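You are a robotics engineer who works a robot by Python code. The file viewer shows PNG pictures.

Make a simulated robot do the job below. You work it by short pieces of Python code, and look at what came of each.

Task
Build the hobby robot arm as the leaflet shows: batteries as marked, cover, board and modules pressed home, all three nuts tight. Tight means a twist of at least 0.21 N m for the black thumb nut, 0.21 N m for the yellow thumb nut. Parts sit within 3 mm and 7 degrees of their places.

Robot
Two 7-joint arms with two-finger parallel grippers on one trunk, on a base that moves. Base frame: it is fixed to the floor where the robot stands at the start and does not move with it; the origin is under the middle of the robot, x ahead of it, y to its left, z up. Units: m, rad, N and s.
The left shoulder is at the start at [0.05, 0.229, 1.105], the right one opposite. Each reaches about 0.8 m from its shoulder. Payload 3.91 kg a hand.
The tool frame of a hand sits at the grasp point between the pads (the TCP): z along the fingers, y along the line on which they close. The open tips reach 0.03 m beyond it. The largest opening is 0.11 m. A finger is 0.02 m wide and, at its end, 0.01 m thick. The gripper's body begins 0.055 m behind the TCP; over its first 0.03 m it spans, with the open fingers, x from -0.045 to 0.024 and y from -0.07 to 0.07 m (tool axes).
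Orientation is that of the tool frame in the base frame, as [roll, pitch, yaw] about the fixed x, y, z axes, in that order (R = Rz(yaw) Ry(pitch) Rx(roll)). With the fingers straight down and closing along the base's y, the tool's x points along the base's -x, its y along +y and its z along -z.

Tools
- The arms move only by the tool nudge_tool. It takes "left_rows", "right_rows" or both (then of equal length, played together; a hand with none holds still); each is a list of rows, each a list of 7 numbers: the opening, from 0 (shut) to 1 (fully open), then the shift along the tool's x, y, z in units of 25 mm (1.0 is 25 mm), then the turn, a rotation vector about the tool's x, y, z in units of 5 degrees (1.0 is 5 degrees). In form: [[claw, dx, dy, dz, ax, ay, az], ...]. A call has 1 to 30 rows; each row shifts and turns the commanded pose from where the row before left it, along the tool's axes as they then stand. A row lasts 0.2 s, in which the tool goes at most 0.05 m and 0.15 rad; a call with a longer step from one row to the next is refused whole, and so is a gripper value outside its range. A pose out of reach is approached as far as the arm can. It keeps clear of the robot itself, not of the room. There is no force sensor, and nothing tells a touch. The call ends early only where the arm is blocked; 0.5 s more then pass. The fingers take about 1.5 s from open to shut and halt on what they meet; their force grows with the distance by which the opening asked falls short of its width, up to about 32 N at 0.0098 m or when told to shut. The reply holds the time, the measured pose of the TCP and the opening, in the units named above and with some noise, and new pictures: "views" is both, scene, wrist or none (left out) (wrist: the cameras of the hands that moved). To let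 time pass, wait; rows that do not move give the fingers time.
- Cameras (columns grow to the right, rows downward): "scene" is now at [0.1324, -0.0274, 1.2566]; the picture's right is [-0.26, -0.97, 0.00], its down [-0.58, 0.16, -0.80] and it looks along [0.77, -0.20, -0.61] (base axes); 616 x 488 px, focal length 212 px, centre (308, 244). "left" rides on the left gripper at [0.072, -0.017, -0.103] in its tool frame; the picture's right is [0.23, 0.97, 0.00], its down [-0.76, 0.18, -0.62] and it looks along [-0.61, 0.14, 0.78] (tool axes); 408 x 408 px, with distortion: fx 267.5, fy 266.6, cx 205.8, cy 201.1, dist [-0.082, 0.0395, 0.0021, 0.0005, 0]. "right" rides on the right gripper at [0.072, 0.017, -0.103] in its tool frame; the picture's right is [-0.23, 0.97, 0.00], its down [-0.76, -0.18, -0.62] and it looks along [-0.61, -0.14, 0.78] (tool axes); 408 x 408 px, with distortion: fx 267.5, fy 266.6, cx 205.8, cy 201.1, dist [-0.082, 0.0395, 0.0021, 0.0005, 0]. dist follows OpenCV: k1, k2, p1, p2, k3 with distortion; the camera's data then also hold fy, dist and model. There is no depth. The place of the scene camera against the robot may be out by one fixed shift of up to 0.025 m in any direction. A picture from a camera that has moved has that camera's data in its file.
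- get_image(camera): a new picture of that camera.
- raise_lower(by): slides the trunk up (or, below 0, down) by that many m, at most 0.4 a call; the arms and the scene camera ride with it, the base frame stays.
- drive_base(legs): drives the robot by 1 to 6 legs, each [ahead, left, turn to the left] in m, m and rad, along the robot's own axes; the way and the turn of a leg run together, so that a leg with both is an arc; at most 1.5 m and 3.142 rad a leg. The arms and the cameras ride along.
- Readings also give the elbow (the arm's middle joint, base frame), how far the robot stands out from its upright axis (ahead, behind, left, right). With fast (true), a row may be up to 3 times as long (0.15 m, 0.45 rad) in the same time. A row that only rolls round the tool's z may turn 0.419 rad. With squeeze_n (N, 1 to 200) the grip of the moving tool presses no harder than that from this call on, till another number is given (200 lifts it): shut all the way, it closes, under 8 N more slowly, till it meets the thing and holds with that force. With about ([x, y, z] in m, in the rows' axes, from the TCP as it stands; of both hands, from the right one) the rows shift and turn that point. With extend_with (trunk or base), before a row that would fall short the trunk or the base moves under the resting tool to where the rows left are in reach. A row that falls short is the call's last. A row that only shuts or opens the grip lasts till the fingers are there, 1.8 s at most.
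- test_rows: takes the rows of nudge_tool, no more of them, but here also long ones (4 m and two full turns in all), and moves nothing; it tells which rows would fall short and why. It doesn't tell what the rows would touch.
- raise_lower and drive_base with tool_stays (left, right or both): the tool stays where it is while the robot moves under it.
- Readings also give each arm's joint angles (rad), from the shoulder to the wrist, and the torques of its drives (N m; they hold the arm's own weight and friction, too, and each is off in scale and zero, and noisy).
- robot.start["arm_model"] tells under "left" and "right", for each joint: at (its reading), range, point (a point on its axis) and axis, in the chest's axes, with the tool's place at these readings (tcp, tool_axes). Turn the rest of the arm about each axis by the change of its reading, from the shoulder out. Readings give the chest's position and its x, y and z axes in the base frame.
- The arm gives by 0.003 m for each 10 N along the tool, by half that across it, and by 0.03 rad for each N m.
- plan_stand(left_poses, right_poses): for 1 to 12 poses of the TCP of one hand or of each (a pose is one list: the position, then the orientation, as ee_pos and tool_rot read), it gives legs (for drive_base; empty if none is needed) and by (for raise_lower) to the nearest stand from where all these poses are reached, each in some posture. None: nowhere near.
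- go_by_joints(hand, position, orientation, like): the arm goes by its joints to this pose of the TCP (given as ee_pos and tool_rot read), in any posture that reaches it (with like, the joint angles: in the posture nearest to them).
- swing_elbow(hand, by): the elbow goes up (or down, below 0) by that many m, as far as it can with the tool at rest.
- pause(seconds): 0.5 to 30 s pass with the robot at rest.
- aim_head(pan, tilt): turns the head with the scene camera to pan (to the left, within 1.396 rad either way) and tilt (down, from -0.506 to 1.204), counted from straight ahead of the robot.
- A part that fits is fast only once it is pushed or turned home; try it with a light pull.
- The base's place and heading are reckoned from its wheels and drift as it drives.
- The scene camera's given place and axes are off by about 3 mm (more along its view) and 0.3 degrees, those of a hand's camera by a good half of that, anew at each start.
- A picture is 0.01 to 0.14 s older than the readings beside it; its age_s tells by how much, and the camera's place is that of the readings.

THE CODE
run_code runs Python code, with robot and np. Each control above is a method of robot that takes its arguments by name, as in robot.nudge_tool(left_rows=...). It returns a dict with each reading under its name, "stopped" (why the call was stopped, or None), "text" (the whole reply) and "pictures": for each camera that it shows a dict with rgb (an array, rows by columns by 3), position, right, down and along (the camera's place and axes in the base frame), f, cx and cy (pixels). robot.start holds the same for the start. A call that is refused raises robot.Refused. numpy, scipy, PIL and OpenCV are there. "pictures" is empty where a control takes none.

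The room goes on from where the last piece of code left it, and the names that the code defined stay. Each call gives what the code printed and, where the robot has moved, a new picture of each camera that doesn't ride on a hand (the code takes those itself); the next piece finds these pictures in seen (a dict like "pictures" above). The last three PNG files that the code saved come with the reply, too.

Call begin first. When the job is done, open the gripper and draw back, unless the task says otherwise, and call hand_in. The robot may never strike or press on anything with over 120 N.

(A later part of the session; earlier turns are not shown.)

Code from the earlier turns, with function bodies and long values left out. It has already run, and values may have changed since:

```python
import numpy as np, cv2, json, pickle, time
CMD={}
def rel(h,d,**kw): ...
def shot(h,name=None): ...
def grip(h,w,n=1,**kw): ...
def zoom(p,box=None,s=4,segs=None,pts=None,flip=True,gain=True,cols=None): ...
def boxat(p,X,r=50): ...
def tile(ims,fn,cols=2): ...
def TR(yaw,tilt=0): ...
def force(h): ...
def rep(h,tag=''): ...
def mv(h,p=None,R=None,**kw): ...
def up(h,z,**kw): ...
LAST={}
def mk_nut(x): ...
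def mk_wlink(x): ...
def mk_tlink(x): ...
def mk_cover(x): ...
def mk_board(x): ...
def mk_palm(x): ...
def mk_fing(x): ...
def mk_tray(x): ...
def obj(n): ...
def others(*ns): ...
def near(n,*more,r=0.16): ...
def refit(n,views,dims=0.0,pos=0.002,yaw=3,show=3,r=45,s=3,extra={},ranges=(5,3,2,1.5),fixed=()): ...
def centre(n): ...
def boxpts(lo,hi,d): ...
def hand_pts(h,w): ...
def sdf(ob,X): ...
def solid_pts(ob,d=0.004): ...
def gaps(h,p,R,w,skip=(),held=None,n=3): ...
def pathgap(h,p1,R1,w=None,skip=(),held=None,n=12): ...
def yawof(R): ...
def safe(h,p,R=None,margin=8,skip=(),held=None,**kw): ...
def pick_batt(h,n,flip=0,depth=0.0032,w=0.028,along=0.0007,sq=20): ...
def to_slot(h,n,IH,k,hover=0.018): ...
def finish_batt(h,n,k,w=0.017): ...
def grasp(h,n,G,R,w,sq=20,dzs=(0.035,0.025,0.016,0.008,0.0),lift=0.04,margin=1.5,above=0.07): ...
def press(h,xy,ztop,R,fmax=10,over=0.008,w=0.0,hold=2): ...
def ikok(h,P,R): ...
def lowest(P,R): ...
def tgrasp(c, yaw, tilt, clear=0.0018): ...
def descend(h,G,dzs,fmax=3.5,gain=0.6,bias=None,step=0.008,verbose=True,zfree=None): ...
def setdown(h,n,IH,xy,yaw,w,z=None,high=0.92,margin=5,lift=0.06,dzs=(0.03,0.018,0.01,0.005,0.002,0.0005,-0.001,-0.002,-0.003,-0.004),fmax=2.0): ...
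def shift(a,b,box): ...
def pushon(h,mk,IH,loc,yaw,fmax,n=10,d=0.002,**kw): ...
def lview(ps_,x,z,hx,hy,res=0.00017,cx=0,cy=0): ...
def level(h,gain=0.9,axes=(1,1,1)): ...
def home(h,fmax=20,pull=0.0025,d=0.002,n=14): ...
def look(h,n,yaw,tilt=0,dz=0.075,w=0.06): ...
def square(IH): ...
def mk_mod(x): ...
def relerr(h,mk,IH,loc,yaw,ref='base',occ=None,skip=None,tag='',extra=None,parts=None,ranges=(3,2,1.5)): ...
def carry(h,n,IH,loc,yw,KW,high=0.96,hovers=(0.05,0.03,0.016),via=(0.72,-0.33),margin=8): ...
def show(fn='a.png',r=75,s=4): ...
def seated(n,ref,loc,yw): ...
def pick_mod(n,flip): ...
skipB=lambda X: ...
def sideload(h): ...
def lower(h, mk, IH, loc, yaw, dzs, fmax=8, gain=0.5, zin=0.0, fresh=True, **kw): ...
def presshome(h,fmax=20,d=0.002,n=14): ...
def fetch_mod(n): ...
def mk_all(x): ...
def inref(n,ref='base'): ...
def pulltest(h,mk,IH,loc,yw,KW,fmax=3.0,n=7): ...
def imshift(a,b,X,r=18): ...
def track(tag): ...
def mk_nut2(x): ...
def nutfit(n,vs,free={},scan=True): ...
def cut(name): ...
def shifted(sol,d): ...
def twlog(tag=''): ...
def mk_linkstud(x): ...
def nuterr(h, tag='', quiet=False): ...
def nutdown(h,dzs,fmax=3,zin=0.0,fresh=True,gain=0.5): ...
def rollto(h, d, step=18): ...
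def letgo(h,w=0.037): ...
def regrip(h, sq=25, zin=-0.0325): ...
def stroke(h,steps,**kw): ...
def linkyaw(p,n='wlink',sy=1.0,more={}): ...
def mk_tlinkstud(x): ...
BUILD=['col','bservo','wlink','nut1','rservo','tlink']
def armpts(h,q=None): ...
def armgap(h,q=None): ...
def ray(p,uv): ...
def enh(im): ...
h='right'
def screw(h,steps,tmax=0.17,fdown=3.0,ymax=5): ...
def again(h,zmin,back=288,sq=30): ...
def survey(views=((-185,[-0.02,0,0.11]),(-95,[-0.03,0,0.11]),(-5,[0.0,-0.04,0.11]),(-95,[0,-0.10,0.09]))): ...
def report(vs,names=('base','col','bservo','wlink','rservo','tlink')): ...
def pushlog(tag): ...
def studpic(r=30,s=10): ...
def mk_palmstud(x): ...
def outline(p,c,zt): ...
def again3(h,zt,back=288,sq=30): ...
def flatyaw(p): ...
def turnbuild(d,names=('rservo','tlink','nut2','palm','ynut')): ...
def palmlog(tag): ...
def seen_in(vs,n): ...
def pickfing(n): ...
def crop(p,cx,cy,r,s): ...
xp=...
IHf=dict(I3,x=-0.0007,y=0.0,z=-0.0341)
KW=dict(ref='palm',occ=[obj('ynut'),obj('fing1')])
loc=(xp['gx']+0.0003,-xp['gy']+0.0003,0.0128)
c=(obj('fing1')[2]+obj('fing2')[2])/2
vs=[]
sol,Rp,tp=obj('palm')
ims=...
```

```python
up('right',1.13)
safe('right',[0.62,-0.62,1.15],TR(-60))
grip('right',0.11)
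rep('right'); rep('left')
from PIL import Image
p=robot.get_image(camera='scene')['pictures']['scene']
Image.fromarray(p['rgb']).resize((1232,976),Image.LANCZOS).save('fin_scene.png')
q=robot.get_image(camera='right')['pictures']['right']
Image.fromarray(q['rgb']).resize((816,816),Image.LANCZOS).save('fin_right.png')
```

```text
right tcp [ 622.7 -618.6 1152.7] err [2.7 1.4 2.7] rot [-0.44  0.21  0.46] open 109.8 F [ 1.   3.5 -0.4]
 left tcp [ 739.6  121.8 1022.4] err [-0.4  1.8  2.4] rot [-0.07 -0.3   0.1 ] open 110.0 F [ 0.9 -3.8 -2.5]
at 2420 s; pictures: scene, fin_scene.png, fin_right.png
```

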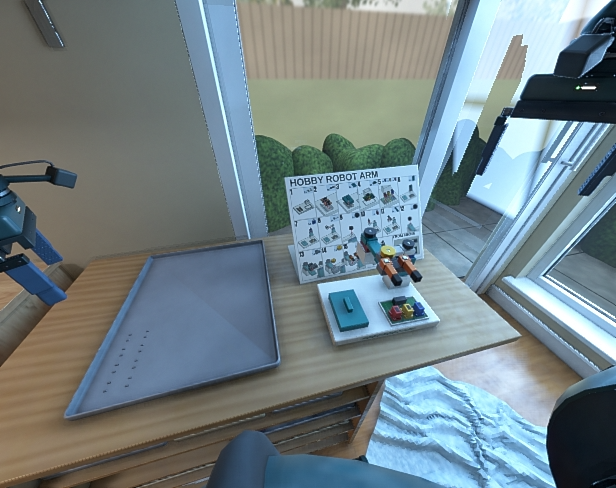

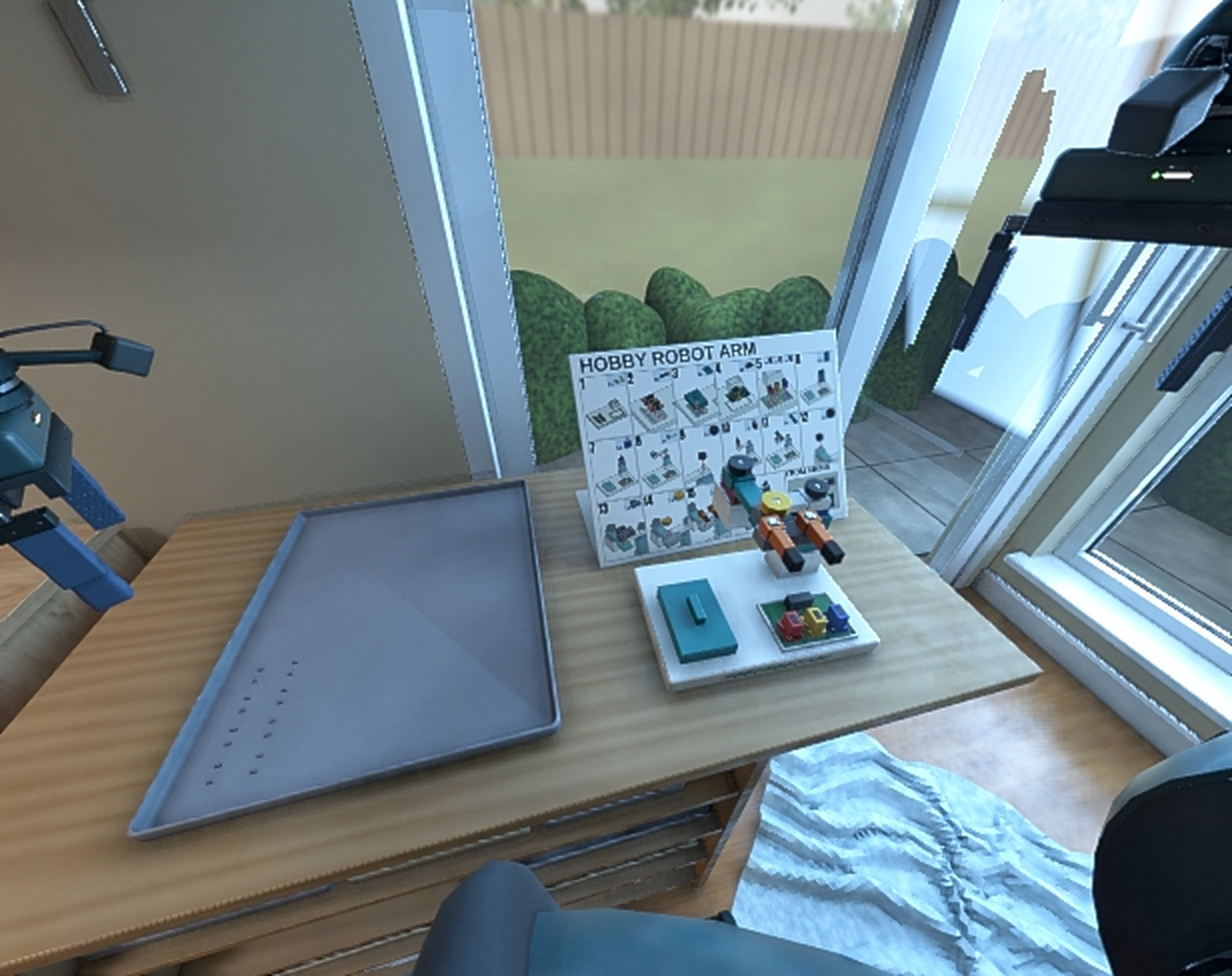

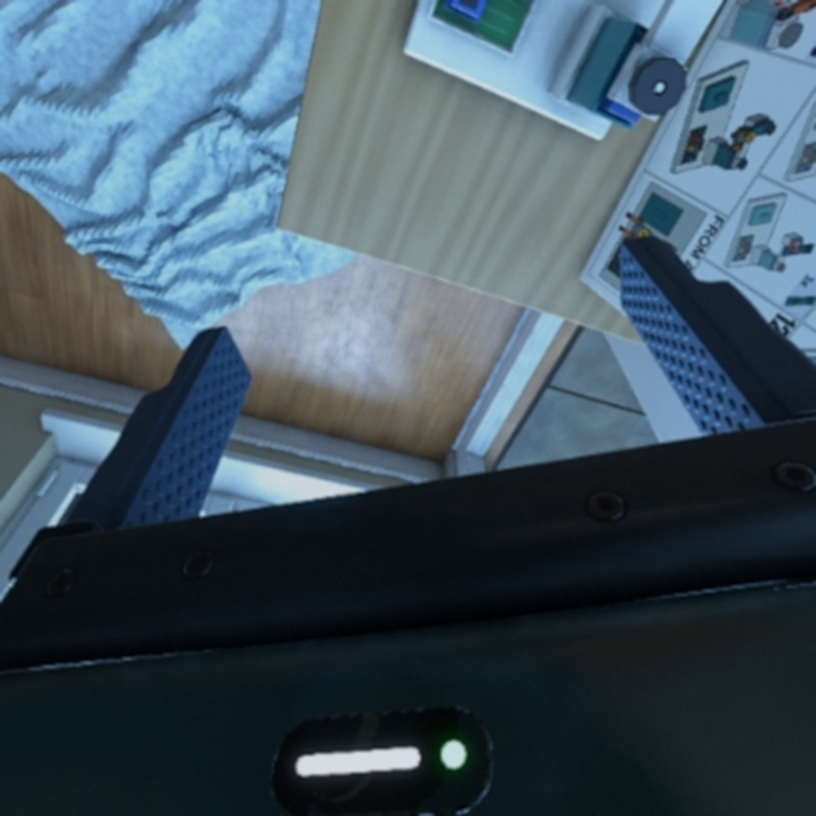

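```python
robot.pause(seconds=5)
fr=[robot.get_image(camera='scene')['pictures']['scene']['rgb'].astype(float) for _ in range(5)]
m=np.mean(fr,0).clip(0,255).astype(np.uint8)
Image.fromarray(m[210:360,300:460]).resize((1120,1050),Image.LANCZOS).save('fin_zoom.png')
d=np.abs(m[210:360,300:460].astype(float)-p['rgb'][210:360,300:460].astype(float)).mean(2)
print('diff mean',d.mean().round(2),'p99',np.percentile(d,99).round(1))
```

```text
diff mean 1.22 p99 6.7
at 2425 s; pictures: scene, fin_zoom.png
```

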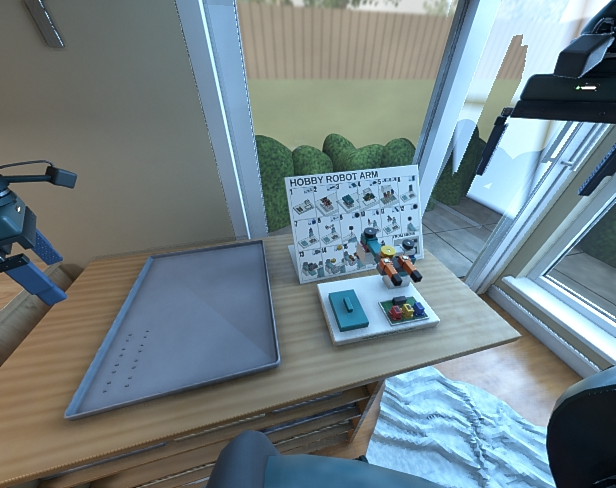

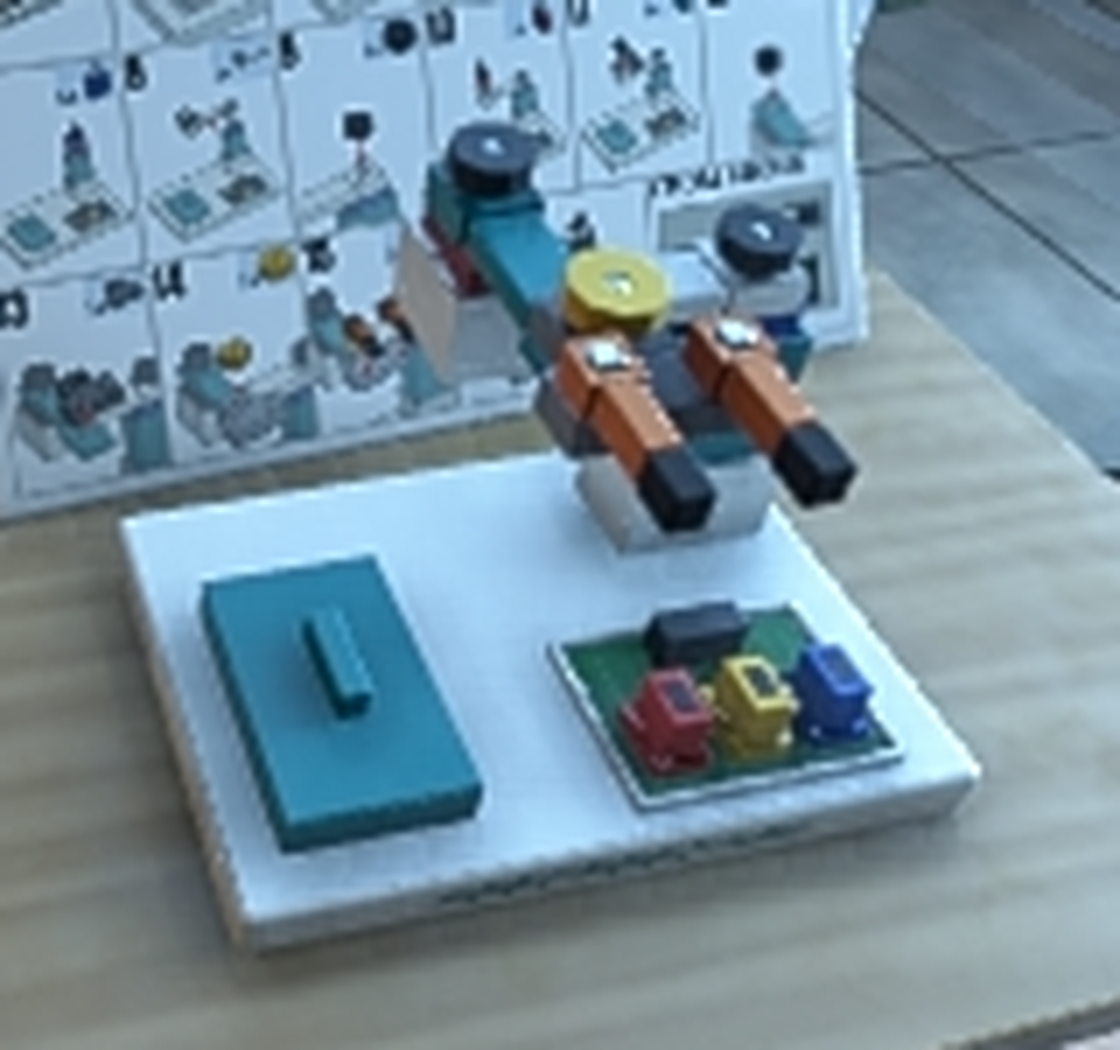

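Request:
hand_in()

```text
Handed in.
```

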